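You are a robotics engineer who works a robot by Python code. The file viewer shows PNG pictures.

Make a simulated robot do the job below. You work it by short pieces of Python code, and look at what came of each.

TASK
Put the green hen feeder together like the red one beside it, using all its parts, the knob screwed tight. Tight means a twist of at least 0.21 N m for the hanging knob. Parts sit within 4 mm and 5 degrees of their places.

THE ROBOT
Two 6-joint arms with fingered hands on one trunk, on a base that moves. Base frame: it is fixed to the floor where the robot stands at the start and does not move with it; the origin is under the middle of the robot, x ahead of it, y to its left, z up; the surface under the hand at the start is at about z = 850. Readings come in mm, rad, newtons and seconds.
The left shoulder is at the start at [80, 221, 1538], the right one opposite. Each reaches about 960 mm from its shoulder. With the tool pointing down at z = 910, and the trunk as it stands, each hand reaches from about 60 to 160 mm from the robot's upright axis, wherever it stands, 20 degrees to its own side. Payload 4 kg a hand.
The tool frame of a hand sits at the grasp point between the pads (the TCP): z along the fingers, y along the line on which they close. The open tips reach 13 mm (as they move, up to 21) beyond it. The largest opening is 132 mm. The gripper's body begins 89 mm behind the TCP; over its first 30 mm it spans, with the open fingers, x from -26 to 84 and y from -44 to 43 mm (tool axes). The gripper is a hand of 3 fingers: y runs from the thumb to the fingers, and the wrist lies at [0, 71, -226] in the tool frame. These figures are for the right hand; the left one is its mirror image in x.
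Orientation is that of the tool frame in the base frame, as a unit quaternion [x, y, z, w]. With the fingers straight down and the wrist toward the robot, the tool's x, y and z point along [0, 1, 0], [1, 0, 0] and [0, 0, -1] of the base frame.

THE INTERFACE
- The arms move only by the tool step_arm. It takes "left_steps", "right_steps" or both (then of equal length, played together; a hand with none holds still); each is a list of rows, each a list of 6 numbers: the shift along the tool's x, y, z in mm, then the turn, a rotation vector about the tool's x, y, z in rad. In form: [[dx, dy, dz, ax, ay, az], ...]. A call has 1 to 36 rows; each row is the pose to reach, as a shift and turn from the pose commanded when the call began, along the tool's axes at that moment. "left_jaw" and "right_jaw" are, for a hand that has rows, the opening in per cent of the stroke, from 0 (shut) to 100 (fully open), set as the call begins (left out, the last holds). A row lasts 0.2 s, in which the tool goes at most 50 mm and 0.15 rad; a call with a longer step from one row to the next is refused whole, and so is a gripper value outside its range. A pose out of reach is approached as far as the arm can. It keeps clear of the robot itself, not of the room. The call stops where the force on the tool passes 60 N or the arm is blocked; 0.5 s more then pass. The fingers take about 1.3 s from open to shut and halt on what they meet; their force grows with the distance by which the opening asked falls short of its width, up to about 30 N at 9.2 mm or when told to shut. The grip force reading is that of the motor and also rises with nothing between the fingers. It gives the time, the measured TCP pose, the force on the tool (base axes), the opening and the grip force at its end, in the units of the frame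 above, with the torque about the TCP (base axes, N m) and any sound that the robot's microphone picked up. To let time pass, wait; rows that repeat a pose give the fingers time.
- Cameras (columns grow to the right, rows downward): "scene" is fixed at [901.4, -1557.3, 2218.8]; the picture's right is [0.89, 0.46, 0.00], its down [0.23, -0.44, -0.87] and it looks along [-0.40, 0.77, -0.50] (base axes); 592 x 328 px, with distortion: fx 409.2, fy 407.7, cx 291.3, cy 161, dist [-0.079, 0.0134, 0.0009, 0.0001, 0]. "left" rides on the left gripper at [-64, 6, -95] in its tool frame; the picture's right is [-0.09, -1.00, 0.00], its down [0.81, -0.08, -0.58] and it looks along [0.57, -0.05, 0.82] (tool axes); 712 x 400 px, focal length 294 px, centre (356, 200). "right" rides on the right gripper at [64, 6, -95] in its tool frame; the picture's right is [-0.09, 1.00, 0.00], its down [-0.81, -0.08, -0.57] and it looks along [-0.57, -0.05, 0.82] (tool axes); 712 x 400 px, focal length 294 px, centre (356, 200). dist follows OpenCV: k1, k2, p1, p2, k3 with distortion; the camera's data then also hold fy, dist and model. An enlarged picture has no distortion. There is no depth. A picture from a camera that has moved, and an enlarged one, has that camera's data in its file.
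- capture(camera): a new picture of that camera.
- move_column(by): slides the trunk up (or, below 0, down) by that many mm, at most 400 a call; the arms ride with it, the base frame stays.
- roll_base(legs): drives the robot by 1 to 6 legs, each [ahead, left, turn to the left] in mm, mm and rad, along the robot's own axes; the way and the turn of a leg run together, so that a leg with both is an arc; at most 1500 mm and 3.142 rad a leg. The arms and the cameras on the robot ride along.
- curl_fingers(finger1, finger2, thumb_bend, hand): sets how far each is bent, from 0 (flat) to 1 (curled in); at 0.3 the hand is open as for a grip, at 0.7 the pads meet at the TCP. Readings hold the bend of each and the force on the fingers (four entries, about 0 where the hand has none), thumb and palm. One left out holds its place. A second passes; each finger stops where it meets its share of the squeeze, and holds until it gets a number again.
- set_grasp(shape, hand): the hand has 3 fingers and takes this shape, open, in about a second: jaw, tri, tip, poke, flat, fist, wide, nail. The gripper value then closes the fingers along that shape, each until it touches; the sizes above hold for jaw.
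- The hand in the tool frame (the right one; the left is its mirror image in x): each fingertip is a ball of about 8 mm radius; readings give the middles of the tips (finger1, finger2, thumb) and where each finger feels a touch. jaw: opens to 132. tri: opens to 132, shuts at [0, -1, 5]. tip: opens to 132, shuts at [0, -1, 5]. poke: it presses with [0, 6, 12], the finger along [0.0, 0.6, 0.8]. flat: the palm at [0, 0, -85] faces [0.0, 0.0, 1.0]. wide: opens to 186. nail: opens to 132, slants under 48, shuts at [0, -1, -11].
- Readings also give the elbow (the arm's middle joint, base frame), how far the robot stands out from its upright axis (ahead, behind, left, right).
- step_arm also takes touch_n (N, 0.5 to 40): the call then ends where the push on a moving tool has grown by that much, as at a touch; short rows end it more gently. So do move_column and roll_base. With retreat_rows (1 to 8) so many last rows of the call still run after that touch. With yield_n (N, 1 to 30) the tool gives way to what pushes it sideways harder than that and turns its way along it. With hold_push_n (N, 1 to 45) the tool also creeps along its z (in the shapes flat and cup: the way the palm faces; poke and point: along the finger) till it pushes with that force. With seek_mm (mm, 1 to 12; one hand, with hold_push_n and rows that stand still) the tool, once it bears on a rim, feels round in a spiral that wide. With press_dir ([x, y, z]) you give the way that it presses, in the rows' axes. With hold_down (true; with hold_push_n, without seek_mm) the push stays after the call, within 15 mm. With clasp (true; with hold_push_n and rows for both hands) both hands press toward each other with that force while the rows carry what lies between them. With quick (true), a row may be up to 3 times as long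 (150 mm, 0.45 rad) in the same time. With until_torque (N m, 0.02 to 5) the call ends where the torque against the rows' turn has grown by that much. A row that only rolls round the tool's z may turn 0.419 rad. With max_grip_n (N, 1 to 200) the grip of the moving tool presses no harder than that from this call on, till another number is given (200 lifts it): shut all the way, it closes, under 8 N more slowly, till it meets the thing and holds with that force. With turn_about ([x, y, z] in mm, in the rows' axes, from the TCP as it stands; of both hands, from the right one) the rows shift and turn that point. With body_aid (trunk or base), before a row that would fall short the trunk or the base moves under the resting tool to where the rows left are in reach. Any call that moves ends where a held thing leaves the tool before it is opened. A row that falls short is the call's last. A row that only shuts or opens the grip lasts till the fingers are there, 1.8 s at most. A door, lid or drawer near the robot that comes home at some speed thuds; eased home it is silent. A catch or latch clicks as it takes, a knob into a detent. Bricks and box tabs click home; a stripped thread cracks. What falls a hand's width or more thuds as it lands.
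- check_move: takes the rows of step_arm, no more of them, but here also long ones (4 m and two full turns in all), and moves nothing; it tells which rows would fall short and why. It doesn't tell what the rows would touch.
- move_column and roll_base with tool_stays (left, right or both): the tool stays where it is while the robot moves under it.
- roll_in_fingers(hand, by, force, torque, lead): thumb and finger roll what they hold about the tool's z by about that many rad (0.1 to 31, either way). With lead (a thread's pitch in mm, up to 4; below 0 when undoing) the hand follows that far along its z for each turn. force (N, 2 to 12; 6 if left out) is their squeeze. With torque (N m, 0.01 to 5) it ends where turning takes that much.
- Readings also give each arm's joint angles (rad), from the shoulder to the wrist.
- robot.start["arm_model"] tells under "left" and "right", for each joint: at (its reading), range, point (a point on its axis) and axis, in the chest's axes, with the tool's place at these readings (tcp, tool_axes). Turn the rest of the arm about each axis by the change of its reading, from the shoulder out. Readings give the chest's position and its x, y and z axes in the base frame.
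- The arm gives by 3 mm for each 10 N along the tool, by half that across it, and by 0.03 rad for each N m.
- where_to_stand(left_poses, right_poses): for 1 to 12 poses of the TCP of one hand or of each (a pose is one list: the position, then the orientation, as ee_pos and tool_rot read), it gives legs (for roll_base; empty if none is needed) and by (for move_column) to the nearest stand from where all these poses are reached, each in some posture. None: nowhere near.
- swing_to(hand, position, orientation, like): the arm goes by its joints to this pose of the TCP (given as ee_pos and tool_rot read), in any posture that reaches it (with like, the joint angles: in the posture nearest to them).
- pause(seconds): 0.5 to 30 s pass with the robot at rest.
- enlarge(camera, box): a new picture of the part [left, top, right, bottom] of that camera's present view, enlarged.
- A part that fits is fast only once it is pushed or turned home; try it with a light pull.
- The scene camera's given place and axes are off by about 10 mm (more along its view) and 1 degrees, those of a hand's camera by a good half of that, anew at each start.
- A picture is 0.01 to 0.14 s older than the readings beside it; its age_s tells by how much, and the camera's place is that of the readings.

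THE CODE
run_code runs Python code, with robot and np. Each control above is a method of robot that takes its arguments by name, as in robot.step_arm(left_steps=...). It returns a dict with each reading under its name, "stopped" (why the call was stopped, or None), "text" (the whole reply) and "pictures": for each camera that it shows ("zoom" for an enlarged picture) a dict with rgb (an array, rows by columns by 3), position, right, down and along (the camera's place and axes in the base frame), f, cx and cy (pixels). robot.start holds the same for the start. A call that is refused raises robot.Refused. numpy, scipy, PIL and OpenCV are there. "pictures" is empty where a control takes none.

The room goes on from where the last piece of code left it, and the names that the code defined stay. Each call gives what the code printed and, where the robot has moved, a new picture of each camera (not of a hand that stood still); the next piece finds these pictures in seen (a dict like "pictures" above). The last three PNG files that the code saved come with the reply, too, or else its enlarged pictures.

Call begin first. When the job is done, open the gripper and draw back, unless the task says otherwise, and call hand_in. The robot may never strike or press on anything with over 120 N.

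Request:
begin()

```text
The code runs in /workdir/runs/start0.
t: 0.0
left_ee_pos: [690.7, 444.4, 1071.0]
left_tool_rot: [0.685, 0.685, 0.224, 0.104]
left_wrist_force: [-0.3, 0.5, 0.3]
left_ft_torque: [-0.05, -0.04, 0.02]
left_gripper_width: 131.9
left_grip_force: 0.1
left_shape: jaw
left_bend: [0.3, 0.3, 0.3]
left_finger forces: [0.0, 0.1, 0.1, 0.1, 0.0, 0.0]
left_fingertips: [[-12.8, 73.5, 5.1], [11.4, 74.6, 5.3], [-0.9, -75.2, 3.7]]
left_joint angles: [0.311, 0.635, 0.0, 1.176, -0.234, -1.976, -0.328]
left_elbow: [320.5, 299.0, 1259.3]
right_ee_pos: [675.8, -91.9, 1068.5]
right_tool_rot: [0.708, 0.707, -0.002, -0.001]
right_wrist_force: [-0.1, -0.6, 0.4]
right_ft_torque: [0.03, 0.01, 0.0]
right_gripper_width: 132.3
right_grip_force: 0.1
right_shape: jaw
right_bend: [0.3, 0.3, 0.3]
right_finger forces: [0.0, 0.1, 0.0, 0.1, 0.1, 0.0]
right_fingertips: [[12.5, 73.8, 5.3], [-11.5, 73.8, 4.7], [0.2, -75.0, 4.0]]
right_joint angles: [-0.188, 1.222, 0.0, 0.012, 0.129, -1.922, 0.19]
right_elbow: [437.7, -151.8, 1445.6]
trunk travel left (down, up): [-791.0, 49.0]
robot x, y, heading: [-2.1, 3.0, 0.003]
stands out: [809.0, 290.0, 467.0, 303.0]
chest position: [5.9, 2.3, 1537.5]
chest axes: [[1.0, 0.0, -0.0039], [0.0, 1.0, -0.0009], [0.0039, 0.0009, 1.0]]
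at 0 s; pictures: scene, right, left
```

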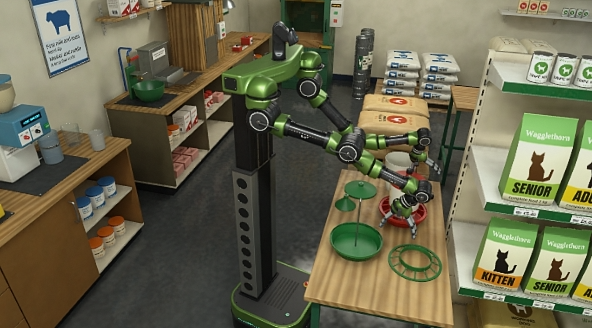

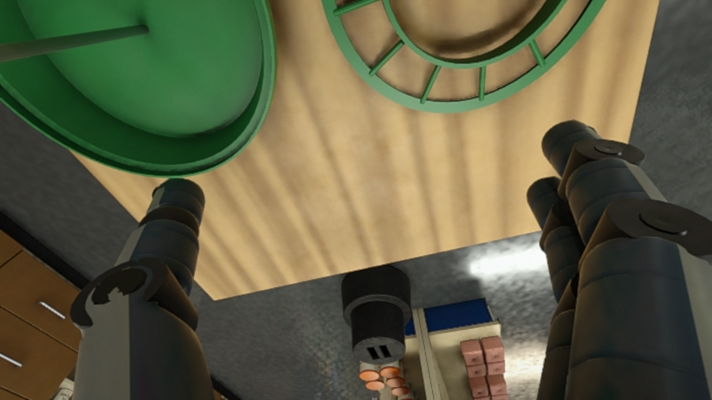

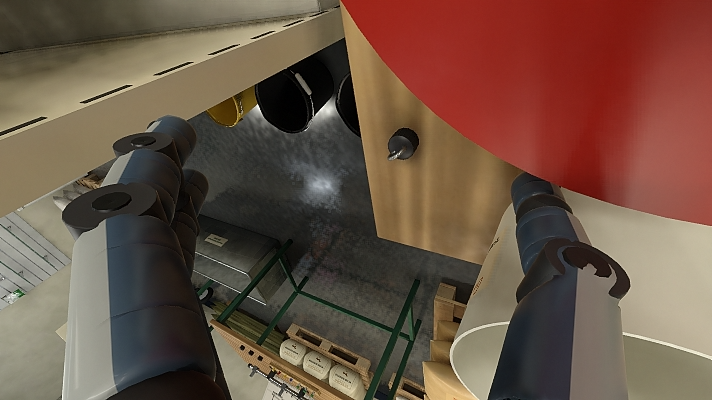

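```python
r=robot.enlarge(camera="scene", box=[300,120,460,320])
print(r['text'])
print(robot.start['arm_model'])
for k,v in robot.start['pictures'].items():
    print(k,{a:b for a,b in v.items() if a!='rgb'})
r=robot.enlarge(camera="scene", box=[360,130,450,240])
r=robot.enlarge(camera="scene", box=[325,165,395,265])
```

```text
1.60 times; it has an f, cx and cy of its own
{'left': {'at': [0.31119, 0.63617, 0.0, 1.17688, -0.23387, -1.97589, -0.32795], 'range': [[-1.8675, 1.8675], [-1.15192, 2.16421], [0.0, 0.0], [0.03491, 2.56563], [-2.86234, 2.86234], [-2.00713, 2.00713], [-3.00197, 3.00197]], 'point': [[73.6, 219.3, 104.2], [74.0, 219.4, 0.6], [138.0, 240.0, -89.6], [316.2, 297.2, -277.5], [426.1, 332.6, -287.6], [640.8, 401.7, -230.9], [625.3, 412.3, -298.3]], 'axis': [[-0.0039, -0.0009, 1.0], [0.3062, -0.952, 0.0003], [0.0, 0.0, 0.0], [0.3062, -0.952, 0.0003], [-0.9232, -0.297, -0.2437], [0.3516, -0.9088, -0.2244], [0.2216, -0.1521, 0.9632]], 'slides': [False, False, False, False, False, False, False], 'tcp': [680.9, 441.7, -460.5], 'tool_axes': [[-0.0399, 0.9855, 0.1648], [0.8888, -0.0403, 0.4565], [0.4565, 0.1647, -0.8744]]}, 'right': {'at': [-0.18937, 1.2226, 0.0, 0.01187, 0.12863, -1.92196, 0.19024], 'range': [[-1.8675, 1.8675], [-1.15192, 2.16421], [0.0, 0.0], [0.03491, 2.56563], [-2.86234, 2.86234], [-2.00713, 2.00713], [-3.00197, 3.00197]], 'point': [[73.6, -222.3, 103.8], [74.0, -222.2, 0.2], [178.0, -202.3, -37.7], [433.3, -153.4, -90.6], [522.7, -136.2, -162.2], [738.6, -94.9, -238.0], [693.8, -94.9, -291.8]], 'axis': [[0.0039, 0.0009, -1.0], [0.1882, -0.9821, -0.0002], [0.0, 0.0, 0.0], [0.1882, -0.9821, -0.0002], [0.9284, 0.1779, -0.3263], [0.1455, -0.9819, -0.1213], [-0.6404, 0.0, -0.768]], 'slides': [False, False, False, False, False, False, False], 'tcp':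 [668.6, -94.8, -463.9], 'tool_axes': [[-0.0003, 1.0, 0.0002], [1.0, 0.0003, 0.0031], [0.0031, 0.0002, -1.0]]}}
scene {'position': array([  901.4, -1557.3,  2218.8]), 'right': array([0.887 , 0.4618, 0.    ]), 'down': array([ 0.2293, -0.4403, -0.8681]), 'along': array([-0.4009,  0.77  , -0.4964]), 'f': 409.2, 'cx': 291.3, 'cy': 161.0, 'fy': 407.7, 'dist': array([-0.079 ,  0.0134,  0.0009,  0.0001,  0.    ]), 'model': 'radial', 'age_s': 0.071}
right {'position': array([ 683.2,  -27.9, 1163.9]), 'right': array([ 0.9959, -0.0904, -0.0048]), 'down': array([-0.0711, -0.8137,  0.5768]), 'along': array([-0.0561, -0.5741, -0.8169]), 'f': 293.6, 'cx': 356.0, 'cy': 200.0, 'age_s': 0.079}
left {'position': array([ 654.2,  365.9, 1147.5]), 'right': array([-0.8846, -0.0527, -0.4633]), 'down': array([-0.3585,  0.7124,  0.6033]), 'along': array([ 0.2982,  0.6998, -0.6491]), 'f': 293.6, 'cx': 356.0, 'cy': 200.0, 'age_s': 0.094}
at 0 s; pictures: 002_zoom.png, 003_zoom.png, 004_zoom.png
```

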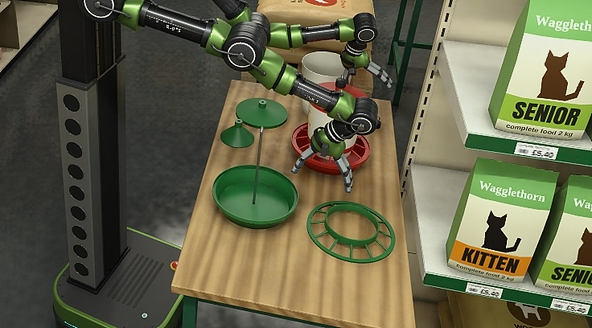

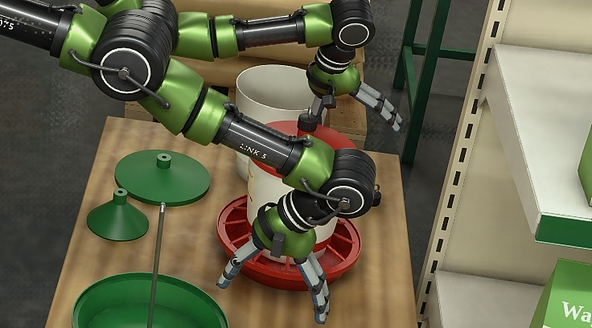

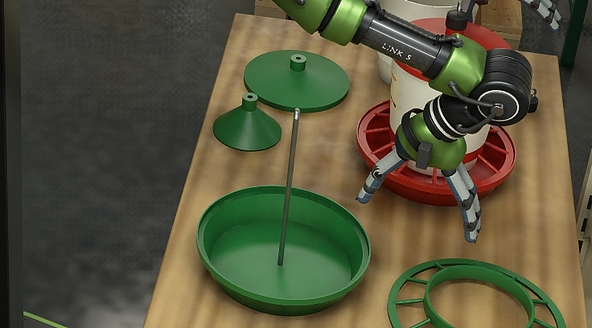

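```python
import numpy as np, cv2
from scipy.spatial.transform import Rotation as Rot
from PIL import Image
np.set_printoptions(precision=3,suppress=True,linewidth=150)
def ray(p,u,v):
    if 'dist' in p and p['dist'] is not None and np.any(p['dist']):
        K=np.array([[p['f'],0,p['cx']],[0,p.get('fy',p['f']),p['cy']],[0,0,1]])
        x,y=cv2.undistortPoints(np.array([[[u,v]]],float),K,np.array(p['dist'],float))[0,0]
    else:
        x=(u-p['cx'])/p['f']; y=(v-p['cy'])/p.get('fy',p['f'])
    d=x*np.array(p['right'])+y*np.array(p['down'])+np.array(p['along'])
    return np.array(p['position'],float), d/np.linalg.norm(d)
def onz(p,u,v,z):
    o,d=ray(p,u,v); return o+d*(z-o[2])/d[2]
def proj(p,X):
    X=np.atleast_2d(np.array(X,float))-np.array(p['position'])
    x=X@np.array(p['right']);y=X@np.array(p['down']);z=X@np.array(p['along'])
    x=x/z;y=y/z
    if 'dist' in p and p['dist'] is not None and np.any(p['dist']):
        k1,k2,p1,p2,k3=p['dist'];r2=x*x+y*y
        f=1+k1*r2+k2*r2**2+k3*r2**3
        x,y=x*f+2*p1*x*y+p2*(r2+2*x*x), y*f+p1*(r2+2*y*y)+2*p2*x*y
    return np.stack([p['f']*x+p['cx'],p.get('fy',p['f'])*y+p['cy']],-1)
def tri(obs):
    A=np.zeros((3,3));b=np.zeros(3)
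    for p,u,v in obs:
        o,d=ray(p,u,v);M=np.eye(3)-np.outer(d,d);A+=M;b+=M@o
    X=np.linalg.solve(A,b)
    return X,[float(np.linalg.norm(np.cross(X-ray(p,u,v)[0],ray(p,u,v)[1]))) for p,u,v in obs]
S0=robot.start['pictures']
Z=r['pictures']['zoom']
print({a:b for a,b in Z.items() if a!='rgb'})
print('rod base',onz(Z,280,264,855))
print('cone',onz(Z,247,130,850))
print('lid',onz(Z,297,82,855))
print('red',onz(Z,437,160,870))
print('ring',onz(S0['scene'],415,262,860))
print('knob',onz(S0['left'],404,142,860))
print('rod top',tri([(Z,297,110),(S0['right'],0,52)]))
print('rod base',tri([(Z,280,264),(S0['right'],146,30)]))
for c in [(305,298),(452,322),(341,169),(440,182)]: print(onz(S0['scene'],*c,850))
print(robot.start.keys())
```

```text
{'position': array([  901.4, -1557.3,  2218.8]), 'right': array([0.887, 0.462, 0.   ]), 'down': array([ 0.229, -0.44 , -0.868]), 'along': array([-0.401,  0.77 , -0.496]), 'f': 1324.8, 'cx': 71.8, 'cy': -13.1, 'age_s': 0.071}
rod base [471.844 -47.651 855.   ]
cone [301.088 259.927 850.   ]
lid [331.045 436.7   855.   ]
red [621.776 300.086 870.   ]
ring [763.923 -32.702 860.   ]
knob [730.637 553.4   860.   ]
rod top (array([ 495.659,  -16.924, 1066.562]), [55.70037343679774, 55.700373436797705])
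rod base (array([473.011, -37.504, 841.97 ]), [5.33676898803749, 5.336768988037588])
[ 393.542 -455.248  850.   ]
[ 979.651 -300.636  850.   ]
[132.157 622.121 850.   ]
[741.449 760.063 850.   ]
dict_keys(['stopped', 'text', 't', 'left_ee_pos', 'left_tool_rot', 'left_wrist_force', 'left_ft_torque', 'left_gripper_width', 'left_grip_force', 'left_shape', 'left_bend', 'left_finger forces', 'left_fingertips', 'left_joint angles', 'left_elbow', 'right_ee_pos', 'right_tool_rot', 'right_wrist_force', 'right_ft_torque', 'right_gripper_width', 'right_grip_force', 'right_shape', 'right_bend', 'right_finger forces', 'right_fingertips', 'right_joint angles', 'right_elbow', 'trunk travel left (down, up)', 'robot x, y, heading', 'stands out', 'chest position', 'chest axes', 'pictures', 'arm_model'])
at 0 s; pictures: none, as the robot has not moved
```

```python
ST={}
def upd(r):
    for k,v in r.items():
        if k not in('pictures','text'): ST[k]=v
    return r
upd(robot.start)
def pose(h):
    return np.array(ST[h+'_ee_pos'],float), Rot.from_quat(ST[h+'_tool_rot'])
def rows_to(h,way,step=30,astep=0.12,p0=None,R0=None):
    if p0 is None: p0,R0=pose(h)
    rows=[];pa,Ra=p0,R0
    for pb,Rb in way:
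        pb=pa if pb is None else np.array(pb,float)
        Rb=Ra if Rb is None else Rb
        rv=(Ra.inv()*Rb).as_rotvec()
        n=max(1,int(np.ceil(max(np.linalg.norm(pb-pa)/step,np.linalg.norm(rv)/astep))))
        for i in range(1,n+1):
            p=pa+(pb-pa)*i/n;R=Ra*Rot.from_rotvec(rv*i/n)
            rows.append([float(x) for x in np.r_[R0.inv().apply(p-p0),(R0.inv()*R).as_rotvec()]])
        pa,Ra=pb,Rb
    return rows
def show(h,r=None):
    p,R=pose(h)
    print(h,'pos',p.round(1),'z',R.apply([0,0,1]).round(3),'y',R.apply([0,1,0]).round(3),'F',ST[h+'_wrist_force'],'T',ST[h+'_ft_torque'],'w',ST[h+'_gripper_width'],'g',ST[h+'_grip_force'],'stop',None if r is None else r['stopped'])
def go(h,pos=None,R=None,step=30,astep=0.12,jaw=None,hold=0,way=None,quiet=False,**kw):
    rows=rows_to(h,way if way is not None else [(pos,R)],step,astep)
    rows+= [rows[-1]]*hold
    assert len(rows)<=36,len(rows)
    a={h+'_steps':rows}
    if jaw is not None: a[h+'_jaw']=jaw
    r=upd(robot.step_arm(**a,**kw))
    if not quiet: show(h,r)
    return r
def rel(h,d,**kw):
    return go(h,pose(h)[0]+np.array(d,float),**kw)
def chk(h,pos=None,R=None,way=None):
    rows=rows_to(h,way if way is not None else [(pos,R)],60,0.25)
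    r=robot.check_move(**{h+'_steps':rows}); print(r['text']); return r
def Rdown(yaw_deg,tilt_deg=0):
    # yaw = heading of tool y (thumb->fingers) ; tilt: fingers lean toward +y_tool heading
    R=Rot.from_matrix(np.array([[0,1,0],[1,0,0],[0,0,-1]],float).T)
    return Rot.from_euler('z',yaw_deg,degrees=True)*Rot.from_euler('y',-tilt_deg,degrees=True)*R
chk('left',pose('left')[0]+[0,0,200])
chk('right',pose('right')[0]+[0,0,200])
```

```text
left hand would fall short: row 1, 2, 3, 4 (row 1: joint 5 at its end (1 is at the shoulder); short by 32.0 mm and 0.0 rad; no clear posture reaches the last pose from here; it does with the tool turned by [0.017, -0.524, -0.087] rad about the base axes; with body_aid the robot looks for a place from which the rows are in reach)
left fingertips at the last pose, as now bent (base frame): [[756.0, 429.0, 1299.0], [755.0, 452.0, 1303.0], [623.0, 446.0, 1235.0]]
right hand would fall short: row 1, 2, 3, 4 (row 1: joint 3 at its end (1 is at the shoulder); short by 41.0 mm and 0.0 rad; no clear posture reaches the last pose from here; it does with the base 450.0 mm ahead and 0.0 to the left and the trunk moved by -300.0; with body_aid the robot looks for a place from which the rows are in reach)
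right fingertips at the last pose, as now bent (base frame): [[747.0, -83.0, 1265.0], [747.0, -107.0, 1265.0], [598.0, -95.0, 1267.0]]
at 0 s; pictures: scene
```

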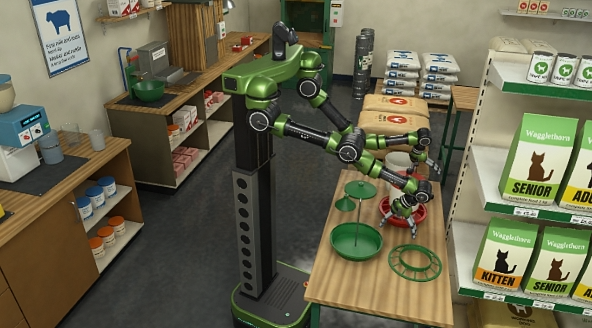

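```python
from scipy.optimize import least_squares
AM=robot.start['arm_model']
def fk(h,q,full=False):
    m=AM[h];R=np.eye(3);t=np.zeros(3);pts=[]
    for i in range(7):
        a=np.array(m['axis'][i]);p=np.array(m['point'][i])
        pts.append(R@p+t)
        if i==2: continue
        Ri=Rot.from_rotvec(a/np.linalg.norm(a)*(q[i]-m['at'][i])).as_matrix()
        t=t+R@(p-Ri@p);R=R@Ri
    P=R@np.array(m['tcp'])+t; A=R@np.array(m['tool_axes']).T
    return (P,A,pts) if full else (P,A)
def chest():
    return np.array(ST['chest position'],float),np.array(ST['chest axes'],float).T
def fkw(h,q,ch=None):
    c,C=ch or chest();P,A,pts=fk(h,q,True);return c+C@P,C@A,[c+C@x for x in pts]
IDX=[0,1,3,4,5,6]
def ik(h,pos,R,q0=None,ch=None):
    c,C=ch or chest()
    P=C.T@(np.array(pos,float)-c);A=C.T@R.as_matrix()
    rg=np.array(AM[h]['range'])[IDX]
    q0=np.array(ST[h+'_joint angles'] if q0 is None else q0,float)
    def f(x):
        q=np.zeros(7);q[IDX]=x;p,a=fk(h,q)
        return np.r_[(p-P)/200,Rot.from_matrix(a@A.T).as_rotvec()]
    s=least_squares(f,np.clip(q0[IDX],rg[:,0]+1e-3,rg[:,1]-1e-3),bounds=(rg[:,0],rg[:,1]),max_nfev=60)
    q=np.zeros(7);q[IDX]=s.x
    return q,np.linalg.norm(s.fun)*200,float(np.min(np.minimum(s.x-rg[:,0],rg[:,1]-s.x)))
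def ikall(h,pos,R,ch=None):
    out=[]
    for q4,q5,q6 in [(0,-1,0),(0,-1,2.5),(0,-1,-2.5),(1.5,-1,-1.5),(-1.5,-1,1.5),(0,1,0),(2.5,1,0),(-2.5,1,0),(2.5,1,2.5),(-2.5,1,-2.5)]:
        q,e,m=ik(h,pos,R,[0,0.6,0,1.0,q4,q5,q6],ch)
        if e<2 and not any(np.abs(q-o[0]).max()<0.05 for o in out): out.append((q,m))
    return out
for h in('left','right'):
    print(fkw(h,ST[h+'_joint angles'])[0],ST[h+'_ee_pos'])
import time
t=time.time()
for yaw in (0,60,90,120,150,180,-150,-120,-90,-60):
    for z in (900,1250):
        print(yaw,z,[(q.round(2).tolist(),round(m,2)) for q,m in ikall('right',[475,-40,z],Rdown(yaw))])
print(time.time()-t)
```

```text
[ 684.34   443.271 1072.847] [690.7, 444.4, 1071.0]
[ 672.613  -93.667 1070.753] [675.8, -91.9, 1068.5]
0 900 []
0 1250 []
60 900 []
60 1250 []
90 900 [([-0.57, 0.25, 0.0, 1.26, -0.61, -1.87, -1.08], 0.13), ([-0.57, 0.25, 0.0, 1.27, 2.54, 1.87, 2.06], 0.13)]
90 1250 []
120 900 [([-0.59, 0.15, 0.0, 1.4, -0.7, -1.59, -1.5], 0.41), ([-0.59, 0.15, 0.0, 1.4, 2.45, 1.59, 1.64], 0.41)]
120 1250 []
150 900 [([-0.57, 0.05, 0.0, 1.52, -0.64, -1.27, -1.94], 0.74), ([-0.57, 0.05, 0.0, 1.52, 2.5, 1.27, 1.2], 0.36)]
150 1250 []
180 900 [([-0.51, -0.02, 0.0, 1.6, -0.39, -0.98, -2.52], 0.49), ([-0.51, -0.02, 0.0, 1.6, 2.76, 0.98, 0.62], 0.11)]
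180 1250 [([-0.51, 0.36, 0.0, 2.26, -0.34, -1.96, -2.87], 0.05), ([-0.51, 0.36, 0.0, 2.26, 2.8, 1.96, 0.27], 0.05)]
-150 900 [([-0.41, -0.04, 0.0, 1.62, 0.1, -0.88, 2.99], 0.01)]
-150 1250 []
-120 900 [([-0.32, -0.0, 0.0, 1.58, 0.51, -1.07, 2.28], 0.72), ([-0.32, -0.0, 0.0, 1.58, -2.63, 1.07, -0.86], 0.23)]
-120 1250 [([-0.32, 0.37, 0.0, 2.23, 0.49, -1.99, 2.76], 0.01), ([-0.32, 0.37, 0.0, 2.23, -2.65, 2.0, -0.38], 0.01)]
-90 900 [([-0.27, 0.08, 0.0, 1.48, 0.68, -1.39, 1.77], 0.62), ([-0.27, 0.08, 0.0, 1.48, -2.46, 1.39, -1.37], 0.4)]
-90 1250 []
-60 900 [([-0.27, 0.18, 0.0, 1.35, 0.68, -1.71, 1.35], 0.3), ([-0.27, 0.18, 0.0, 1.35, -2.46, 1.71, -1.79], 0.3)]
-60 1250 []
18.74561619758606
at 0 s; pictures: none, as the robot has not moved
```

```python
def follow(h,way,q=None,ch=None,p0=None,R0=None,step=40,astep=0.2,verbose=True):
    q=np.array(ST[h+'_joint angles'] if q is None else q)
    if p0 is None: p0,R0=pose(h)
    rows=rows_to(h,way,step,astep,p0,R0)
    worst=9;we=0
    for r_ in rows:
        p=p0+R0.apply(r_[:3]);R=R0*Rot.from_rotvec(r_[3:])
        q,e,m=ik(h,p,R,q,ch);worst=min(worst,m);we=max(we,e)
    if verbose: print('end q',q.round(2),'min margin',round(worst,2),'max err',round(we,1))
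    return q
way=[([660,-110,1068],Rdown(80)),([660,-130,1120],Rdown(160))]
follow('right',way)
chk('right',way=way)
r=robot.enlarge(camera='left',box=[370,110,440,180])
```

```text
end q [-0.23  1.26  0.    0.03 -0.45 -1.15 -2.42] min margin 0.0 max err 106.6
right hand would fall short: row 2, 3, 4, 5, 6, 7, 8, 9, 10, 11, 12 (row 2: joint 3 at its end (1 is at the shoulder); short by 4.0 mm and 0.122 rad; another posture of the arm reaches the last pose; with body_aid the robot looks for a place from which the rows are in reach)
right fingertips at the last pose, as now bent (base frame): [[584.0, -119.0, 1117.0], [592.0, -96.0, 1117.0], [728.0, -158.0, 1118.0]]
at 0 s; pictures: scene, 009_zoom.png
```

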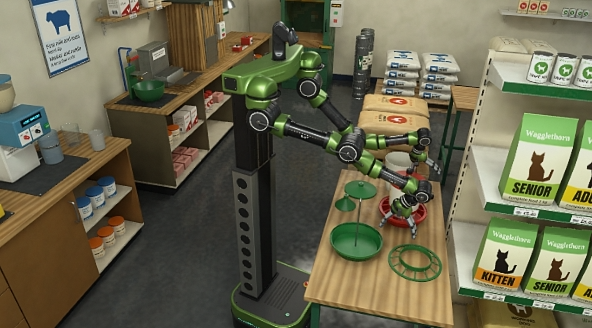

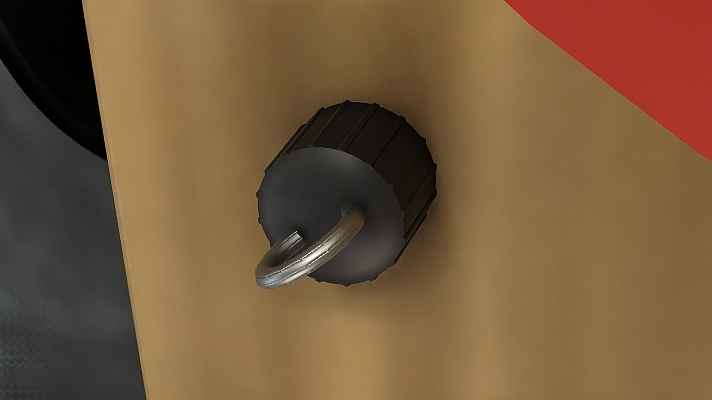

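```python
for way in ([([640,-190,1068],Rdown(10)),([630,-200,1068],Rdown(80)),([630,-200,1120],Rdown(160))],
            [([640,-190,1050],Rdown(10)),([630,-200,1050],Rdown(80)),([630,-200,1100],Rdown(160))]):
    follow('right',way)
    chk('right',way=way)
```

```text
end q [-0.1   1.25  0.    0.03 -0.36 -1.18 -2.58] min margin 0.0 max err 132.2
right hand would fall short: row 1, 2, 3, 4, 5, 6, 7, 8, 9, 10, 11, 12, 13 (row 1: joint 3 at its end (1 is at the shoulder); short by 45.0 mm and 0.087 rad; another posture of the arm reaches the last pose; with body_aid the robot looks for a place from which the rows are in reach)
right fingertips at the last pose, as now bent (base frame): [[554.0, -189.0, 1117.0], [562.0, -166.0, 1117.0], [698.0, -228.0, 1118.0]]
end q [-0.1   1.22  0.    0.03 -0.37 -1.13 -2.56] min margin 0.0 max err 128.1
right hand would fall short: row 1, 2, 3, 4, 5, 6, 7, 8, 9, 10, 11, 12, 13 (row 1: joint 3 at its end (1 is at the shoulder); short by 45.0 mm and 0.087 rad; another posture of the arm reaches the last pose; with body_aid the robot looks for a place from which the rows are in reach)
right fingertips at the last pose, as now bent (base frame): [[554.0, -189.0, 1097.0], [562.0, -166.0, 1097.0], [698.0, -228.0, 1098.0]]
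at 0 s; pictures: scene
```

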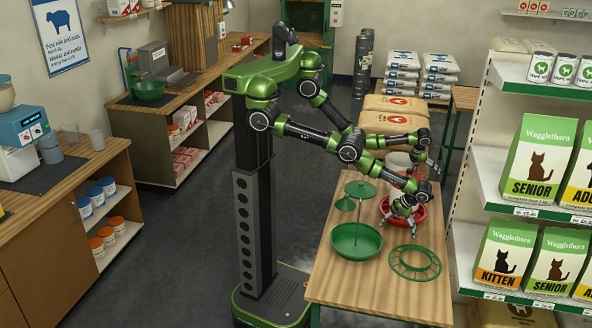

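```python
def simswing(h,q1,n=10):
    q0=np.array(ST[h+'_joint angles'])
    for s in np.linspace(0,1,n+1):
        P,A,pts=fkw(h,q0+(q1-q0)*s)
        print(round(s,2),P.round(0),'z',A[:,2].round(2),'y',A[:,1].round(2),'wr',pts[5].round(0),'el',pts[3].round(0))
sol=ikall('right',[660,-200,1200],Rdown(150));print(sol)
simswing('right',sol[0][0])
pL,RL=pose('left')
wayL=[(pL+[-5,0,100],Rot.from_euler('y',-20,degrees=True)*RL),(pL+[-10,0,220],Rot.from_euler('y',-35,degrees=True)*RL)]
follow('left',wayL);chk('left',way=wayL)
```

```text
[(array([-0.106,  0.562,  0.   ,  1.688, -0.39 , -1.648, -2.664]), 0.3381517122544375), (array([-0.106,  0.562,  0.   ,  1.688,  2.752,  1.648,  0.477]), 0.11019414736329836)]
0.0 [ 673.  -94. 1071.] z [-0. -0. -1.] y [ 1. -0. -0.] wr [ 744.  -94. 1296.] el [ 439. -152. 1445.]
0.1 [ 708.  -79. 1073.] z [ 0.11  0.16 -0.98] y [0.96 0.22 0.14] wr [ 751.  -98. 1305.] el [ 433. -156. 1421.]
0.2 [ 733.  -66. 1082.] z [ 0.18  0.3  -0.94] y [0.86 0.43 0.29] wr [ 754. -103. 1315.] el [ 425. -160. 1398.]
0.3 [ 747.  -59. 1095.] z [ 0.19  0.41 -0.89] y [0.68 0.6  0.42] wr [ 751. -109. 1326.] el [ 415. -165. 1375.]
0.4 [ 750.  -58. 1110.] z [ 0.17  0.49 -0.86] y [0.44 0.74 0.51] wr [ 744. -116. 1339.] el [ 405. -169. 1353.]
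0.5 [ 745.  -64. 1124.] z [ 0.11  0.52 -0.85] y [0.18 0.83 0.53] wr [ 732. -123. 1352.] el [ 392. -174. 1332.]
0.6 [ 734.  -78. 1137.] z [ 0.06  0.51 -0.86] y [-0.1   0.86  0.5 ] wr [ 715. -131. 1367.] el [ 378. -178. 1311.]
0.7 [ 719.  -99. 1150.] z [ 0.    0.44 -0.9 ] y [-0.36  0.84  0.41] wr [ 693. -139. 1382.] el [ 363. -183. 1292.]
0.8 [ 701. -127. 1163.] z [-0.03  0.33 -0.94] y [-0.58  0.77  0.29] wr [ 666. -148. 1396.] el [ 347. -187. 1274.]
0.9 [ 681. -161. 1179.] z [-0.03  0.18 -0.98] y [-0.75  0.65  0.14] wr [ 634. -156. 1411.] el [ 329. -191. 1256.]
1.0 [ 660. -200. 1200.] z [ 0.  0. -1.] y [-0.87  0.5  -0.  ] wr [ 599. -165. 1426.] el [ 310. -195. 1240.]
end q [ 0.4   0.51  0.    1.89  0.   -2.   -0.29] min margin 0.01 max err 0.0
every row is in reach
left fingertips at the last pose, as now bent (base frame): [[718.0, 429.0, 1354.0], [715.0, 452.0, 1357.0], [646.0, 446.0, 1225.0]]
at 0 s; pictures: scene
```

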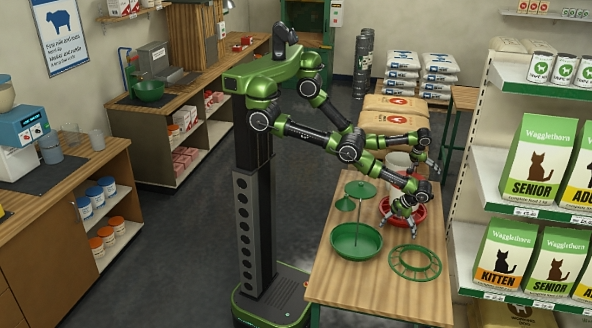

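```python
go('left',way=wayL,step=20)
r=upd(robot.swing_to(hand='right',position=[660,-200,1200],orientation=Rdown(150).as_quat().tolist(),like=sol[0][0].tolist()))
show('right',r);print(ST['right_joint angles'],ST['chest position'])
```

```text
left pos [ 677.   442.9 1293. ] z [ 0.87   0.168 -0.463] y [ 0.476 -0.04   0.879] F [0.3, -1.0, 0.7] T [-0.01, 0.04, -0.01] w 131.9 g 0.1 stop None
right pos [ 659.5 -199.1 1201.3] z [ 0.003 -0.001 -1.   ] y [-0.867  0.498 -0.003] F [-0.1, 0.5, -0.2] T [0.0, 0.01, 0.03] w 132.3 g 0.0 stop None
[-0.108, 0.557, 0.0, 1.709, -0.391, -1.658, -2.669] [4.7, 2.1, 1536.0]
at 9 s; pictures: scene, right, left
```

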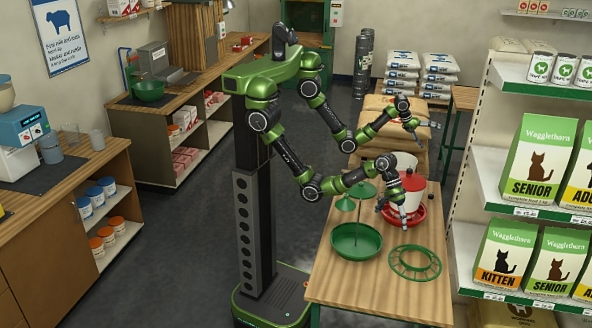

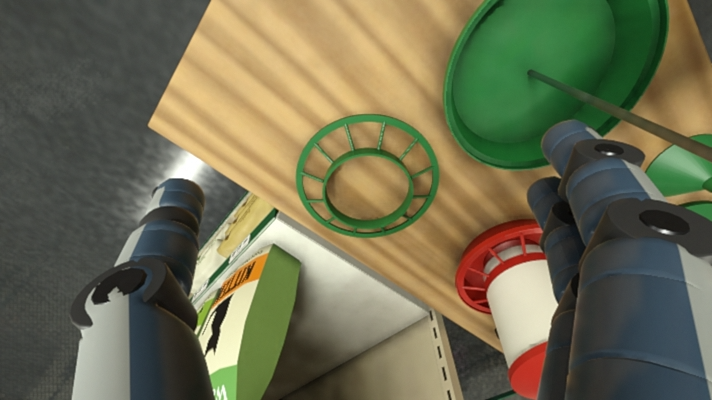

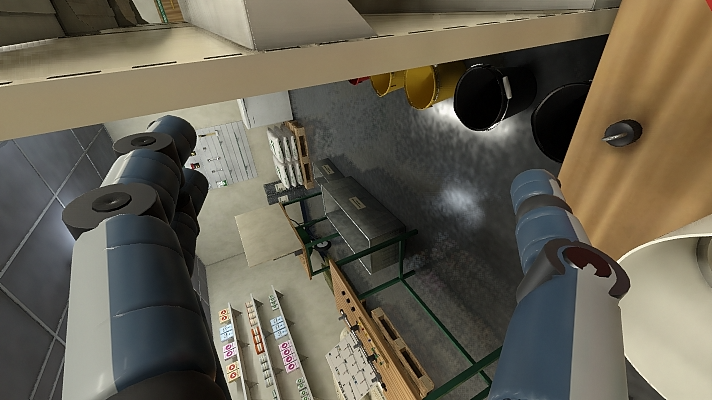

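```python
V={}
V['a']=dict(seen)
def zoom(cam,box):
    return robot.enlarge(camera=cam,box=box)['pictures']['zoom']
V['ring1']=zoom('right',[280,100,460,250])
V['red1']=zoom('right',[430,205,590,400])
V['sc1']=zoom('scene',[360,145,460,235])
```

```text
at 9 s; pictures: 019_zoom.png, 020_zoom.png, 021_zoom.png
```

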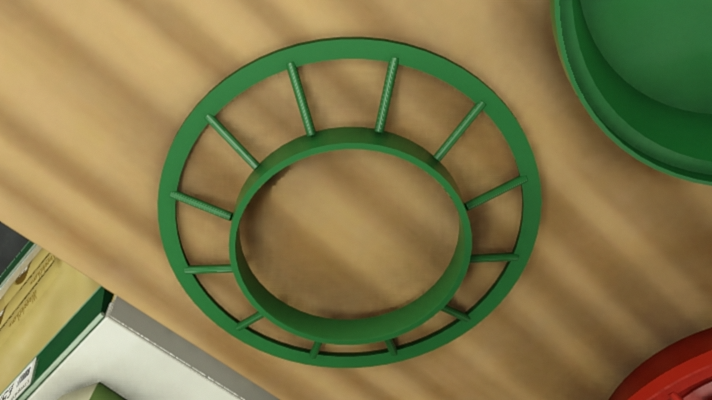

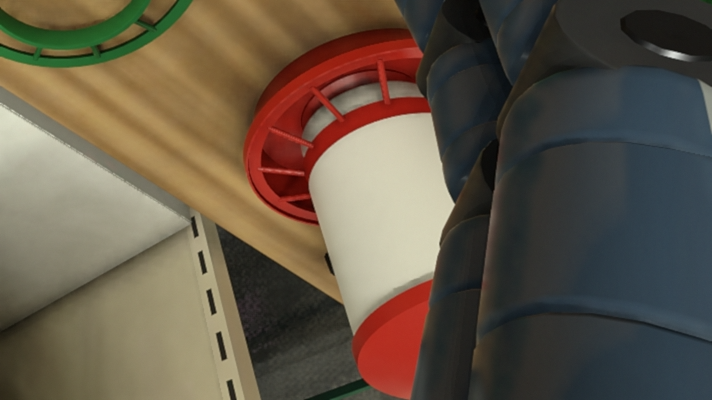

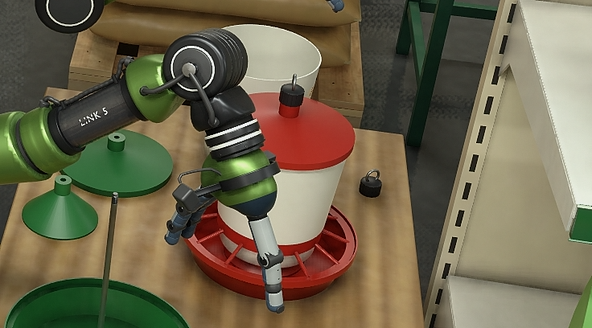

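```python
for P,R in (([560,600,1290],Rdown(-140,0)),([560,600,1290],Rdown(-120,0)),([600,560,1260],Rdown(-150,0))):
    sol=ikall('left',P,R);print(P,sol)
```

```text
[560, 600, 1290] []
[560, 600, 1290] [(array([ 0.618,  0.761,  0.   ,  1.63 , -0.275, -1.734, -2.85 ]), 0.1515096294714211), (array([0.617, 0.761, 0.   , 1.63 , 2.862, 1.734, 0.292]), 1.606168531509411e-10)]
[600, 560, 1260] []
at 9 s; pictures: none, as the robot has not moved
```

```python
P,R=[540,620,1290],Rdown(-115)
sol=ikall('left',P,R);print(sol)
simswing('left',sol[0][0])
```

```text
[(array([ 0.659,  0.759,  0.   ,  1.636, -0.303, -1.746, -2.821]), 0.18114497734411383), (array([0.659, 0.758, 0.   , 1.636, 2.838, 1.746, 0.321]), 0.02426756518211537)]
0.0 [ 671.  443. 1296.] z [ 0.87  0.17 -0.46] y [ 0.47 -0.04  0.88] wr [ 508.  402. 1462.] el [ 276.  305. 1226.]
0.1 [ 676.  448. 1299.] z [ 0.88  0.07 -0.47] y [ 0.47 -0.23  0.85] wr [ 511.  417. 1466.] el [ 281.  313. 1232.]
0.2 [ 676.  454. 1300.] z [ 0.86 -0.03 -0.51] y [ 0.45 -0.42  0.79] wr [ 514.  432. 1471.] el [ 286.  322. 1238.]
0.3 [ 672.  462. 1299.] z [ 0.82 -0.12 -0.56] y [ 0.4  -0.58  0.7 ] wr [ 515.  447. 1476.] el [ 290.  330. 1244.]
0.4 [ 663.  473. 1295.] z [ 0.75 -0.18 -0.63] y [ 0.33 -0.73  0.6 ] wr [ 517.  462. 1481.] el [ 293.  339. 1250.]
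0.5 [ 650.  488. 1291.] z [ 0.66 -0.22 -0.72] y [ 0.24 -0.85  0.48] wr [ 517.  478. 1486.] el [ 296.  349. 1256.]
0.6 [ 633.  507. 1286.] z [ 0.55 -0.23 -0.8 ] y [ 0.13 -0.93  0.35] wr [ 517.  493. 1492.] el [ 299.  358. 1263.]
0.7 [ 613.  529. 1283.] z [ 0.43 -0.21 -0.88] y [-0.   -0.97  0.24] wr [ 516.  509. 1498.] el [ 301.  367. 1269.]
0.8 [ 591.  556. 1282.] z [ 0.29 -0.17 -0.94] y [-0.14 -0.98  0.13] wr [ 515.  525. 1503.] el [ 303.  377. 1276.]
0.9 [ 566.  587. 1284.] z [ 0.15 -0.09 -0.98] y [-0.28 -0.96  0.05] wr [ 513.  540. 1509.] el [ 304.  387. 1283.]
1.0 [ 540.  620. 1290.] z [ 0.  0. -1.] y [-0.42 -0.91  0.  ] wr [ 510.  556. 1516.] el [ 305.  396. 1290.]
at 9 s; pictures: none, as the robot has not moved
```

```python
def swing(h,P,R,q):
    r=upd(robot.swing_to(hand=h,position=[float(x) for x in P],orientation=R.as_quat().tolist(),like=[float(x) for x in q]));show(h,r);print(ST[h+'_joint angles']);return r
swing('left',P,R,sol[0][0])
way=[([620,-60,1230],Rdown(170))]
follow('right',way);chk('right',way=way)
```

```text
left pos [ 539.9  620.2 1291. ] z [-0.    -0.002 -1.   ] y [-0.42  -0.908  0.002] F [-0.2, 0.4, 0.9] T [-0.01, 0.02, 0.0] w 131.9 g 0.1 stop None
[0.665, 0.754, 0.0, 1.658, -0.302, -1.759, -2.824]
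end q [-0.35  0.56  0.    1.79 -0.33 -1.72 -2.78] min margin 0.23 max err 0.0
every row is in reach
right fingertips at the last pose, as now bent (base frame): [[546.0, -60.0, 1224.0], [550.0, -36.0, 1224.0], [695.0, -74.0, 1225.0]]
at 12 s; pictures: scene, left
```

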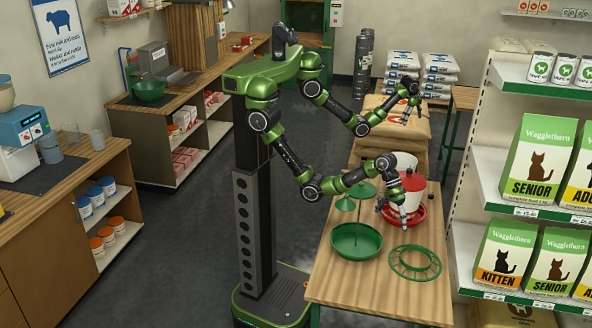

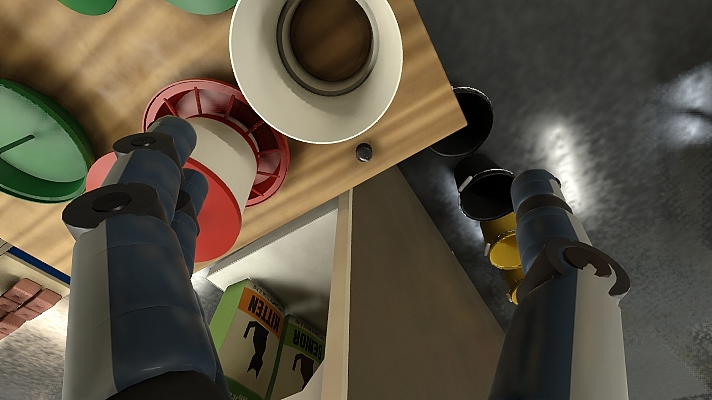

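```python
V['b']=dict(seen)
go('right',way=way)
wayL=[([380,640,1230],Rdown(-120))]
follow('left',wayL);chk('left',way=wayL)
```

```text
right pos [ 620.1  -61.  1228.8] z [-0.006 -0.002 -1.   ] y [-0.984  0.176  0.005] F [-0.7, -0.1, -0.8] T [0.02, 0.02, 0.01] w 132.3 g 0.0 stop None
end q [ 0.93  0.45  0.    2.   -0.09 -1.76 -3.  ] min margin 0.0 max err 13.8
left hand would fall short: row 3 (row 3: joint 6 at its end (1 is at the shoulder); short by 36.0 mm and 0.035 rad; no clear posture reaches the last pose from here; it does with the base 0.0 mm ahead and 100.0 to the left; it does with the tool turned by [0.07, -0.262, 0.0] rad about the base axes; with body_aid the robot looks for a place from which the rows are in reach)
left fingertips at the last pose, as now bent (base frame): [[332.0, 582.0, 1225.0], [353.0, 569.0, 1225.0], [417.0, 704.0, 1227.0]]
at 14 s; pictures: scene, right
```

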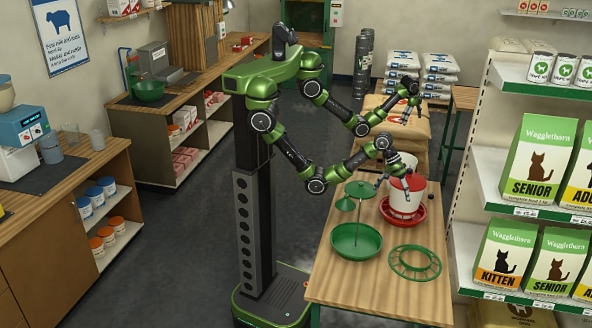

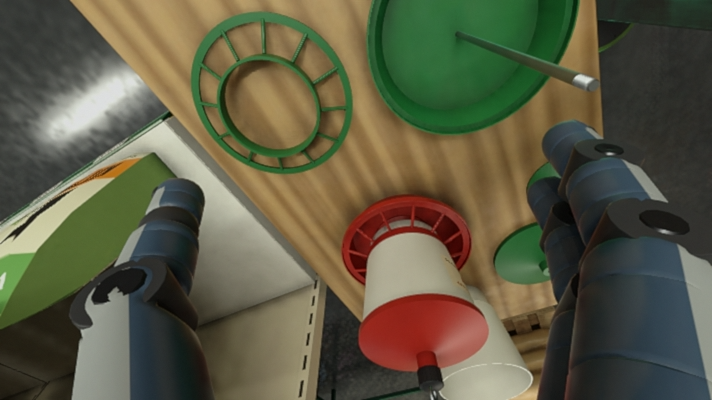

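```python
V['c']=dict(seen)
V['red2']=zoom('right',[320,185,540,400])
V['rod2']=zoom('right',[430,10,620,116])
V['sc2']=zoom('scene',[360,145,460,235])
```

```text
at 14 s; pictures: 028_zoom.png, 029_zoom.png, 030_zoom.png
```

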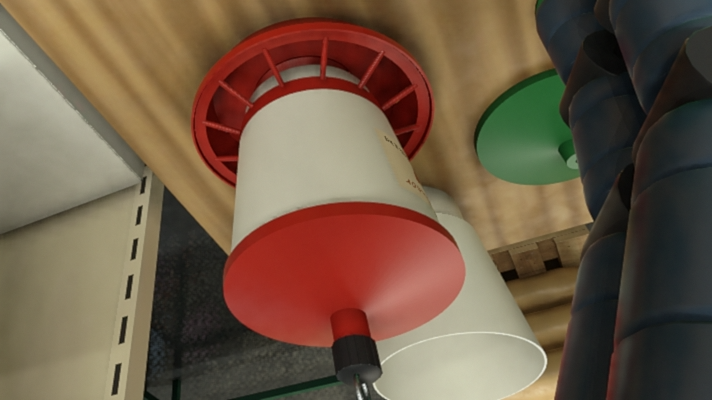

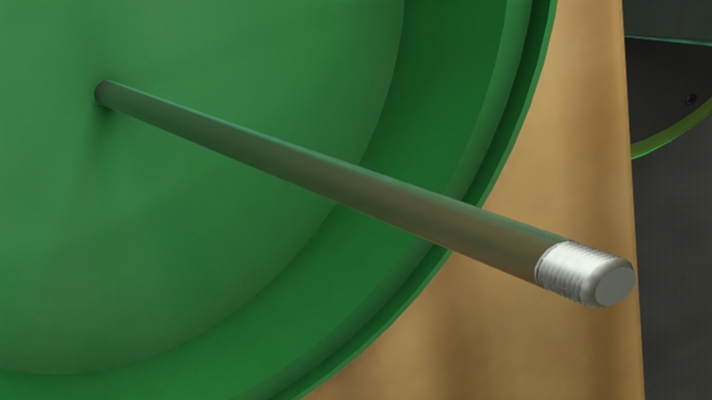

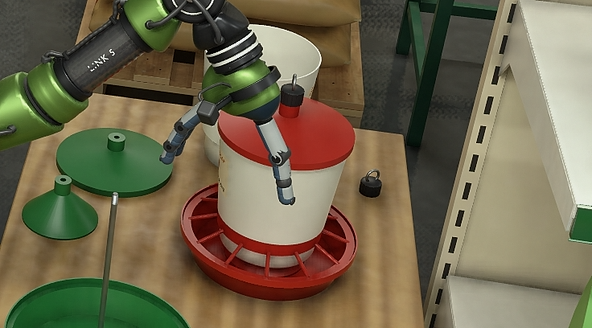

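```python
VR=[(V['a']['right'],),(V['c']['right'],)]
VL=[(V['b']['left'],),(V['a']['left'],)]
cands=[([560,-140,1200],Rdown(170,-0)),([640,-120,1130],Rdown(130)),([620,-60,1130],Rdown(100)),([680,-180,1100],Rdown(170))]
q=None;p0,R0=pose('right')
for c in cands:
    q=follow('right',[c],q=q,p0=p0,R0=R0);p0,R0=np.array(c[0],float),c[1]
print(tri([(V['rod2'],614,286),(V['sc2'],115,194)]))
print(tri([(V['rod2'],103,93),(V['a']['right'],531,73)]))
```

```text
end q [-0.22  0.35  0.    2.06 -0.25 -1.74 -2.88] min margin 0.12 max err 0.0
end q [-0.29  0.52  0.    1.54 -0.64 -1.7  -2.18] min margin 0.28 max err 0.0
end q [-0.41  0.61  0.    1.37 -0.77 -2.01 -1.68] min margin 0.0 max err 6.0
end q [-0.1   0.48  0.    1.51 -0.18 -1.31 -2.89] min margin 0.1 max err 0.0
(array([ 470.331,  -35.48 , 1131.665]), [0.35863757012527475, 0.3586375701253006])
(array([481.123, -41.949, 870.433]), [0.4148141258252723, 0.4148141258252332])
at 14 s; pictures: none, as the robot has not moved
```

```python
def snap(h):
    p=robot.capture(camera=h); upd(p); pic=p['pictures'][h]; pic['hand']=pose(h); return pic
RV=[]
RV.append(snap('right'))
for c in [([560,-140,1200],Rdown(170)),([660,-200,1110],Rdown(168)),([650,-120,1130],Rdown(130)),([650,-80,1100],Rdown(105))]:
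    go('right',*c); RV.append(snap('right'))
im=np.vstack([np.hstack([RV[1]['rgb'],RV[2]['rgb']]),np.hstack([RV[3]['rgb'],RV[4]['rgb']])]);Image.fromarray(im).save('m.png')
print({k:v for k,v in RV[-1].items() if k!='rgb'})
```

```text
right pos [ 561.2 -139.1 1198.4] z [ 0.002  0.004 -1.   ] y [-0.984  0.178 -0.001] F [-0.8, 0.4, -0.9] T [0.02, -0.01, 0.01] w 132.3 g 0.1 stop None
right pos [ 662.4 -200.9 1112. ] z [-0.006 -0.002 -1.   ] y [-0.98   0.201  0.005] F [0.4, 0.2, -0.2] T [0.01, 0.02, 0.0] w 132.3 g 0.1 stop None
right pos [ 648.7 -119.5 1131. ] z [ 0.006  0.    -1.   ] y [-0.641  0.767 -0.004] F [-0.2, 0.0, -0.6] T [0.02, 0.0, 0.0] w 132.3 g 0.0 stop None
right pos [ 650.6  -80.1 1098.1] z [ 0.002 -0.004 -1.   ] y [-0.256  0.967 -0.004] F [-0.1, -0.8, 0.0] T [-0.01, -0.05, 0.0] w 132.3 g 0.1 stop None
{'position': array([ 586.8,  -88.4, 1191.5]), 'right': array([-0.165,  0.986, -0.005]), 'down': array([0.804, 0.137, 0.578]), 'along': array([ 0.571,  0.091, -0.816]), 'f': 293.6, 'cx': 356.0, 'cy': 200.0, 'age_s': 0.073, 'hand': (array([ 650.6,  -80.1, 1098.1]), Rotation.from_matrix(array([[-0.967, -0.256,  0.002],
                            [-0.256,  0.967, -0.004],
                            [-0.001, -0.004, -1.   ]])))}
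at 20 s; pictures: scene, right, m.png
```

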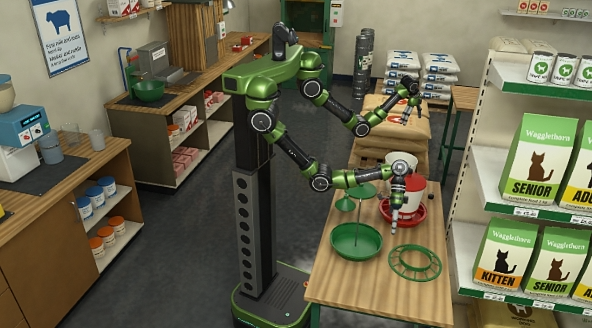

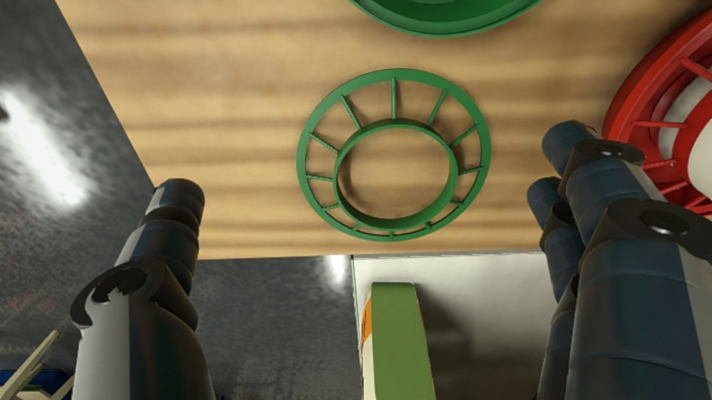

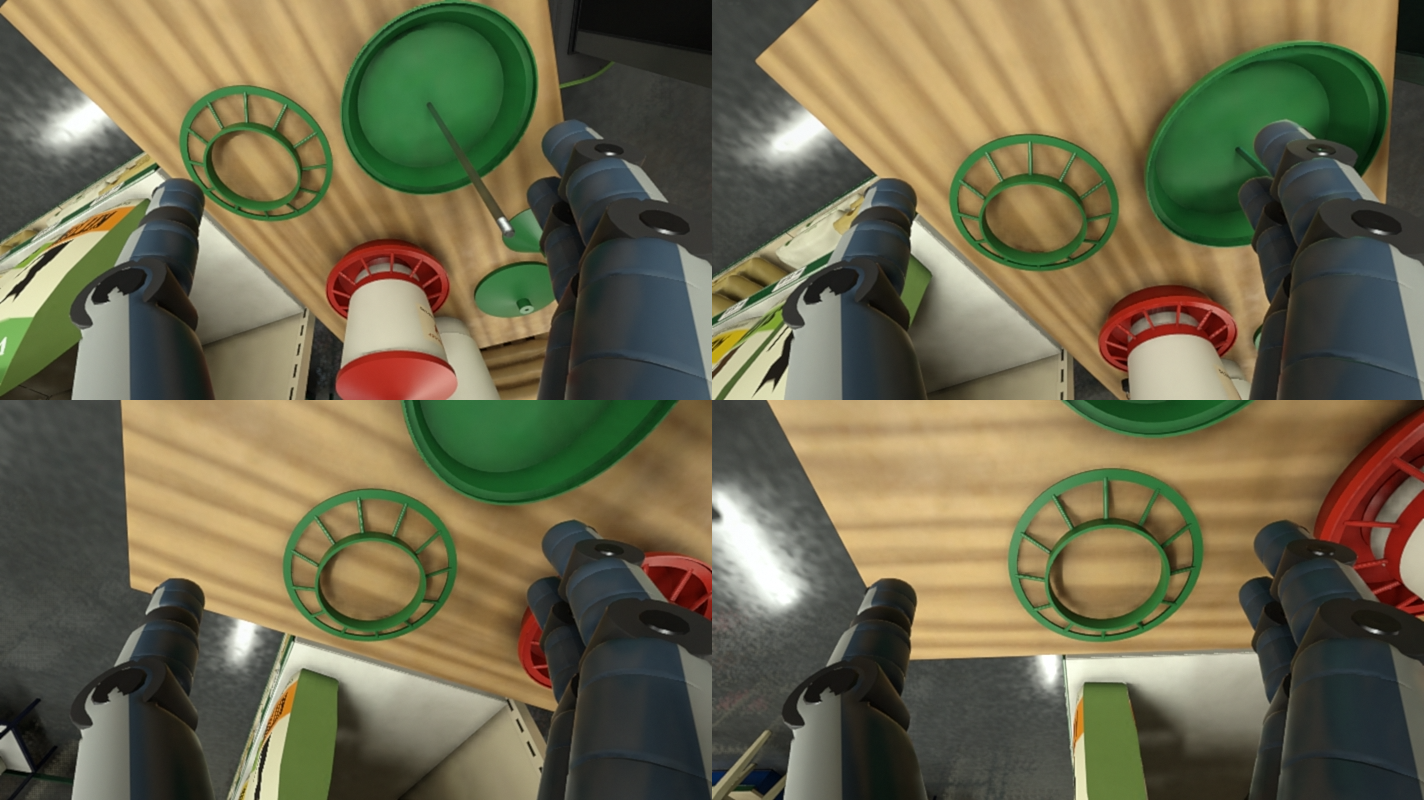

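```python
from scipy import ndimage as ndi
def gmap(rgb):
    f=rgb.astype(float)+1; return (f[...,1]-f[...,0])/(f[...,1]+f[...,0])
def corr(p,c):
    q=dict(p);M=np.array([p['right'],p['down'],p['along']],float).T
    U,_,Vt=np.linalg.svd(M);M=U@Vt
    M2=M@Rot.from_rotvec(c[:3]).as_matrix()
    q['right'],q['down'],q['along']=M2.T;q['position']=np.array(p['position'])+M@np.array(c[3:6]);return q
def rays(p,uv):
    x=(uv[:,0]-p['cx'])/p['f'];y=(uv[:,1]-p['cy'])/p['f']
    return x[:,None]*p['right']+y[:,None]*p['down']+p['along']
def planepts(p,uv,z):
    d=rays(p,uv);o=np.array(p['position']);return o+d*((z-o[2])/d[:,2])[:,None]
def circ(c,n=180):
    a=np.linspace(0,2*np.pi,n,endpoint=False);return np.c_[c[0]+c[3]*np.cos(a),c[1]+c[3]*np.sin(a),np.full(n,c[2])]
def edgepts(p,c,fmap,w=8,sign=-1,thr=0.03,n=180):
    # search along image normal of projected circle for strongest edge of fmap (sign: gradient outward)
    uv=proj(p,circ(c,n));uo=proj(p,circ([c[0],c[1],c[2],c[3]+1],n))
    t=np.roll(uv,-1,0)-np.roll(uv,1,0);nn=np.c_[t[:,1],-t[:,0]];nn/=np.linalg.norm(nn,axis=1)[:,None]
    nn*=np.sign(np.sum(nn*(uo-uv),1))[:,None]
    s=np.arange(-w,w+.01,.25);out=[];H,W=fmap.shape
    for a,b in zip(uv,nn):
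        P=a+s[:,None]*b
        if P[:,0].min()<1 or P[:,0].max()>W-2 or P[:,1].min()<1 or P[:,1].max()>H-2: continue
        v=ndi.map_coordinates(fmap,[P[:,1]-.5,P[:,0]-.5],order=1)
        g=sign*ndi.gaussian_filter1d(v,2.5,order=1)*4
        i=g.argmax()
        if g[i]>thr and 2<i<len(s)-3: out.append(P[i])
    return np.array(out).reshape(-1,2)
def draw(p,circles=(),pts=(),scale=2,uvs=()):
    im=cv2.resize(p['rgb'],None,fx=scale,fy=scale,interpolation=cv2.INTER_CUBIC).copy()
    for c in circles:
        for u,v in proj(p,circ(c,120))*scale:
            if abs(u)<1e4 and abs(v)<1e4: cv2.circle(im,(int(u),int(v)),1,(255,0,255),-1)
    for X in pts:
        u,v=proj(p,X)[0]*scale
        if abs(u)<1e4 and abs(v)<1e4: cv2.drawMarker(im,(int(u),int(v)),(255,255,0),cv2.MARKER_CROSS,12,1)
    for uv in uvs:
        for u,v in uv*scale: cv2.circle(im,(int(u),int(v)),1,(0,0,255),-1)
    return im
views=RV+[V['a']['right']]
# rough circles
def fitc(P):
    A=np.c_[2*P[:,0],2*P[:,1],np.ones(len(P))];s=np.linalg.lstsq(A,P[:,0]**2+P[:,1]**2,rcond=None)[0];return s[0],s[1],np.sqrt(s[2]+s[0]**2+s[1]**2)
print(fitc(planepts(RV[4],np.array([[297,165],[394,68],[491,150],[394,241]],float),853)))
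print(fitc(planepts(RV[1],np.array([[342,115],[420,193],[537,72],[460,1]],float),900)))
print(fitc(planepts(RV[2],np.array([[434,185],[510,246],[676,110],[600,41]],float),900)))
print(fitc(planepts(RV[1],np.array([[180,135],[240,85],[332,170],[280,220]],float),853)))
```

```text
(np.float64(769.2785980464201), np.float64(-10.797716787485115), np.float64(125.89159539881541))
(np.float64(475.19677474589423), np.float64(-37.39686654255229), np.float64(128.85538200966772))
(np.float64(475.2336491781768), np.float64(-36.5893474103882), np.float64(130.41293991555284))
(np.float64(767.4353638260062), np.float64(-15.745757071164917), np.float64(125.709554619656))
at 20 s; pictures: none, as the robot has not moved
```

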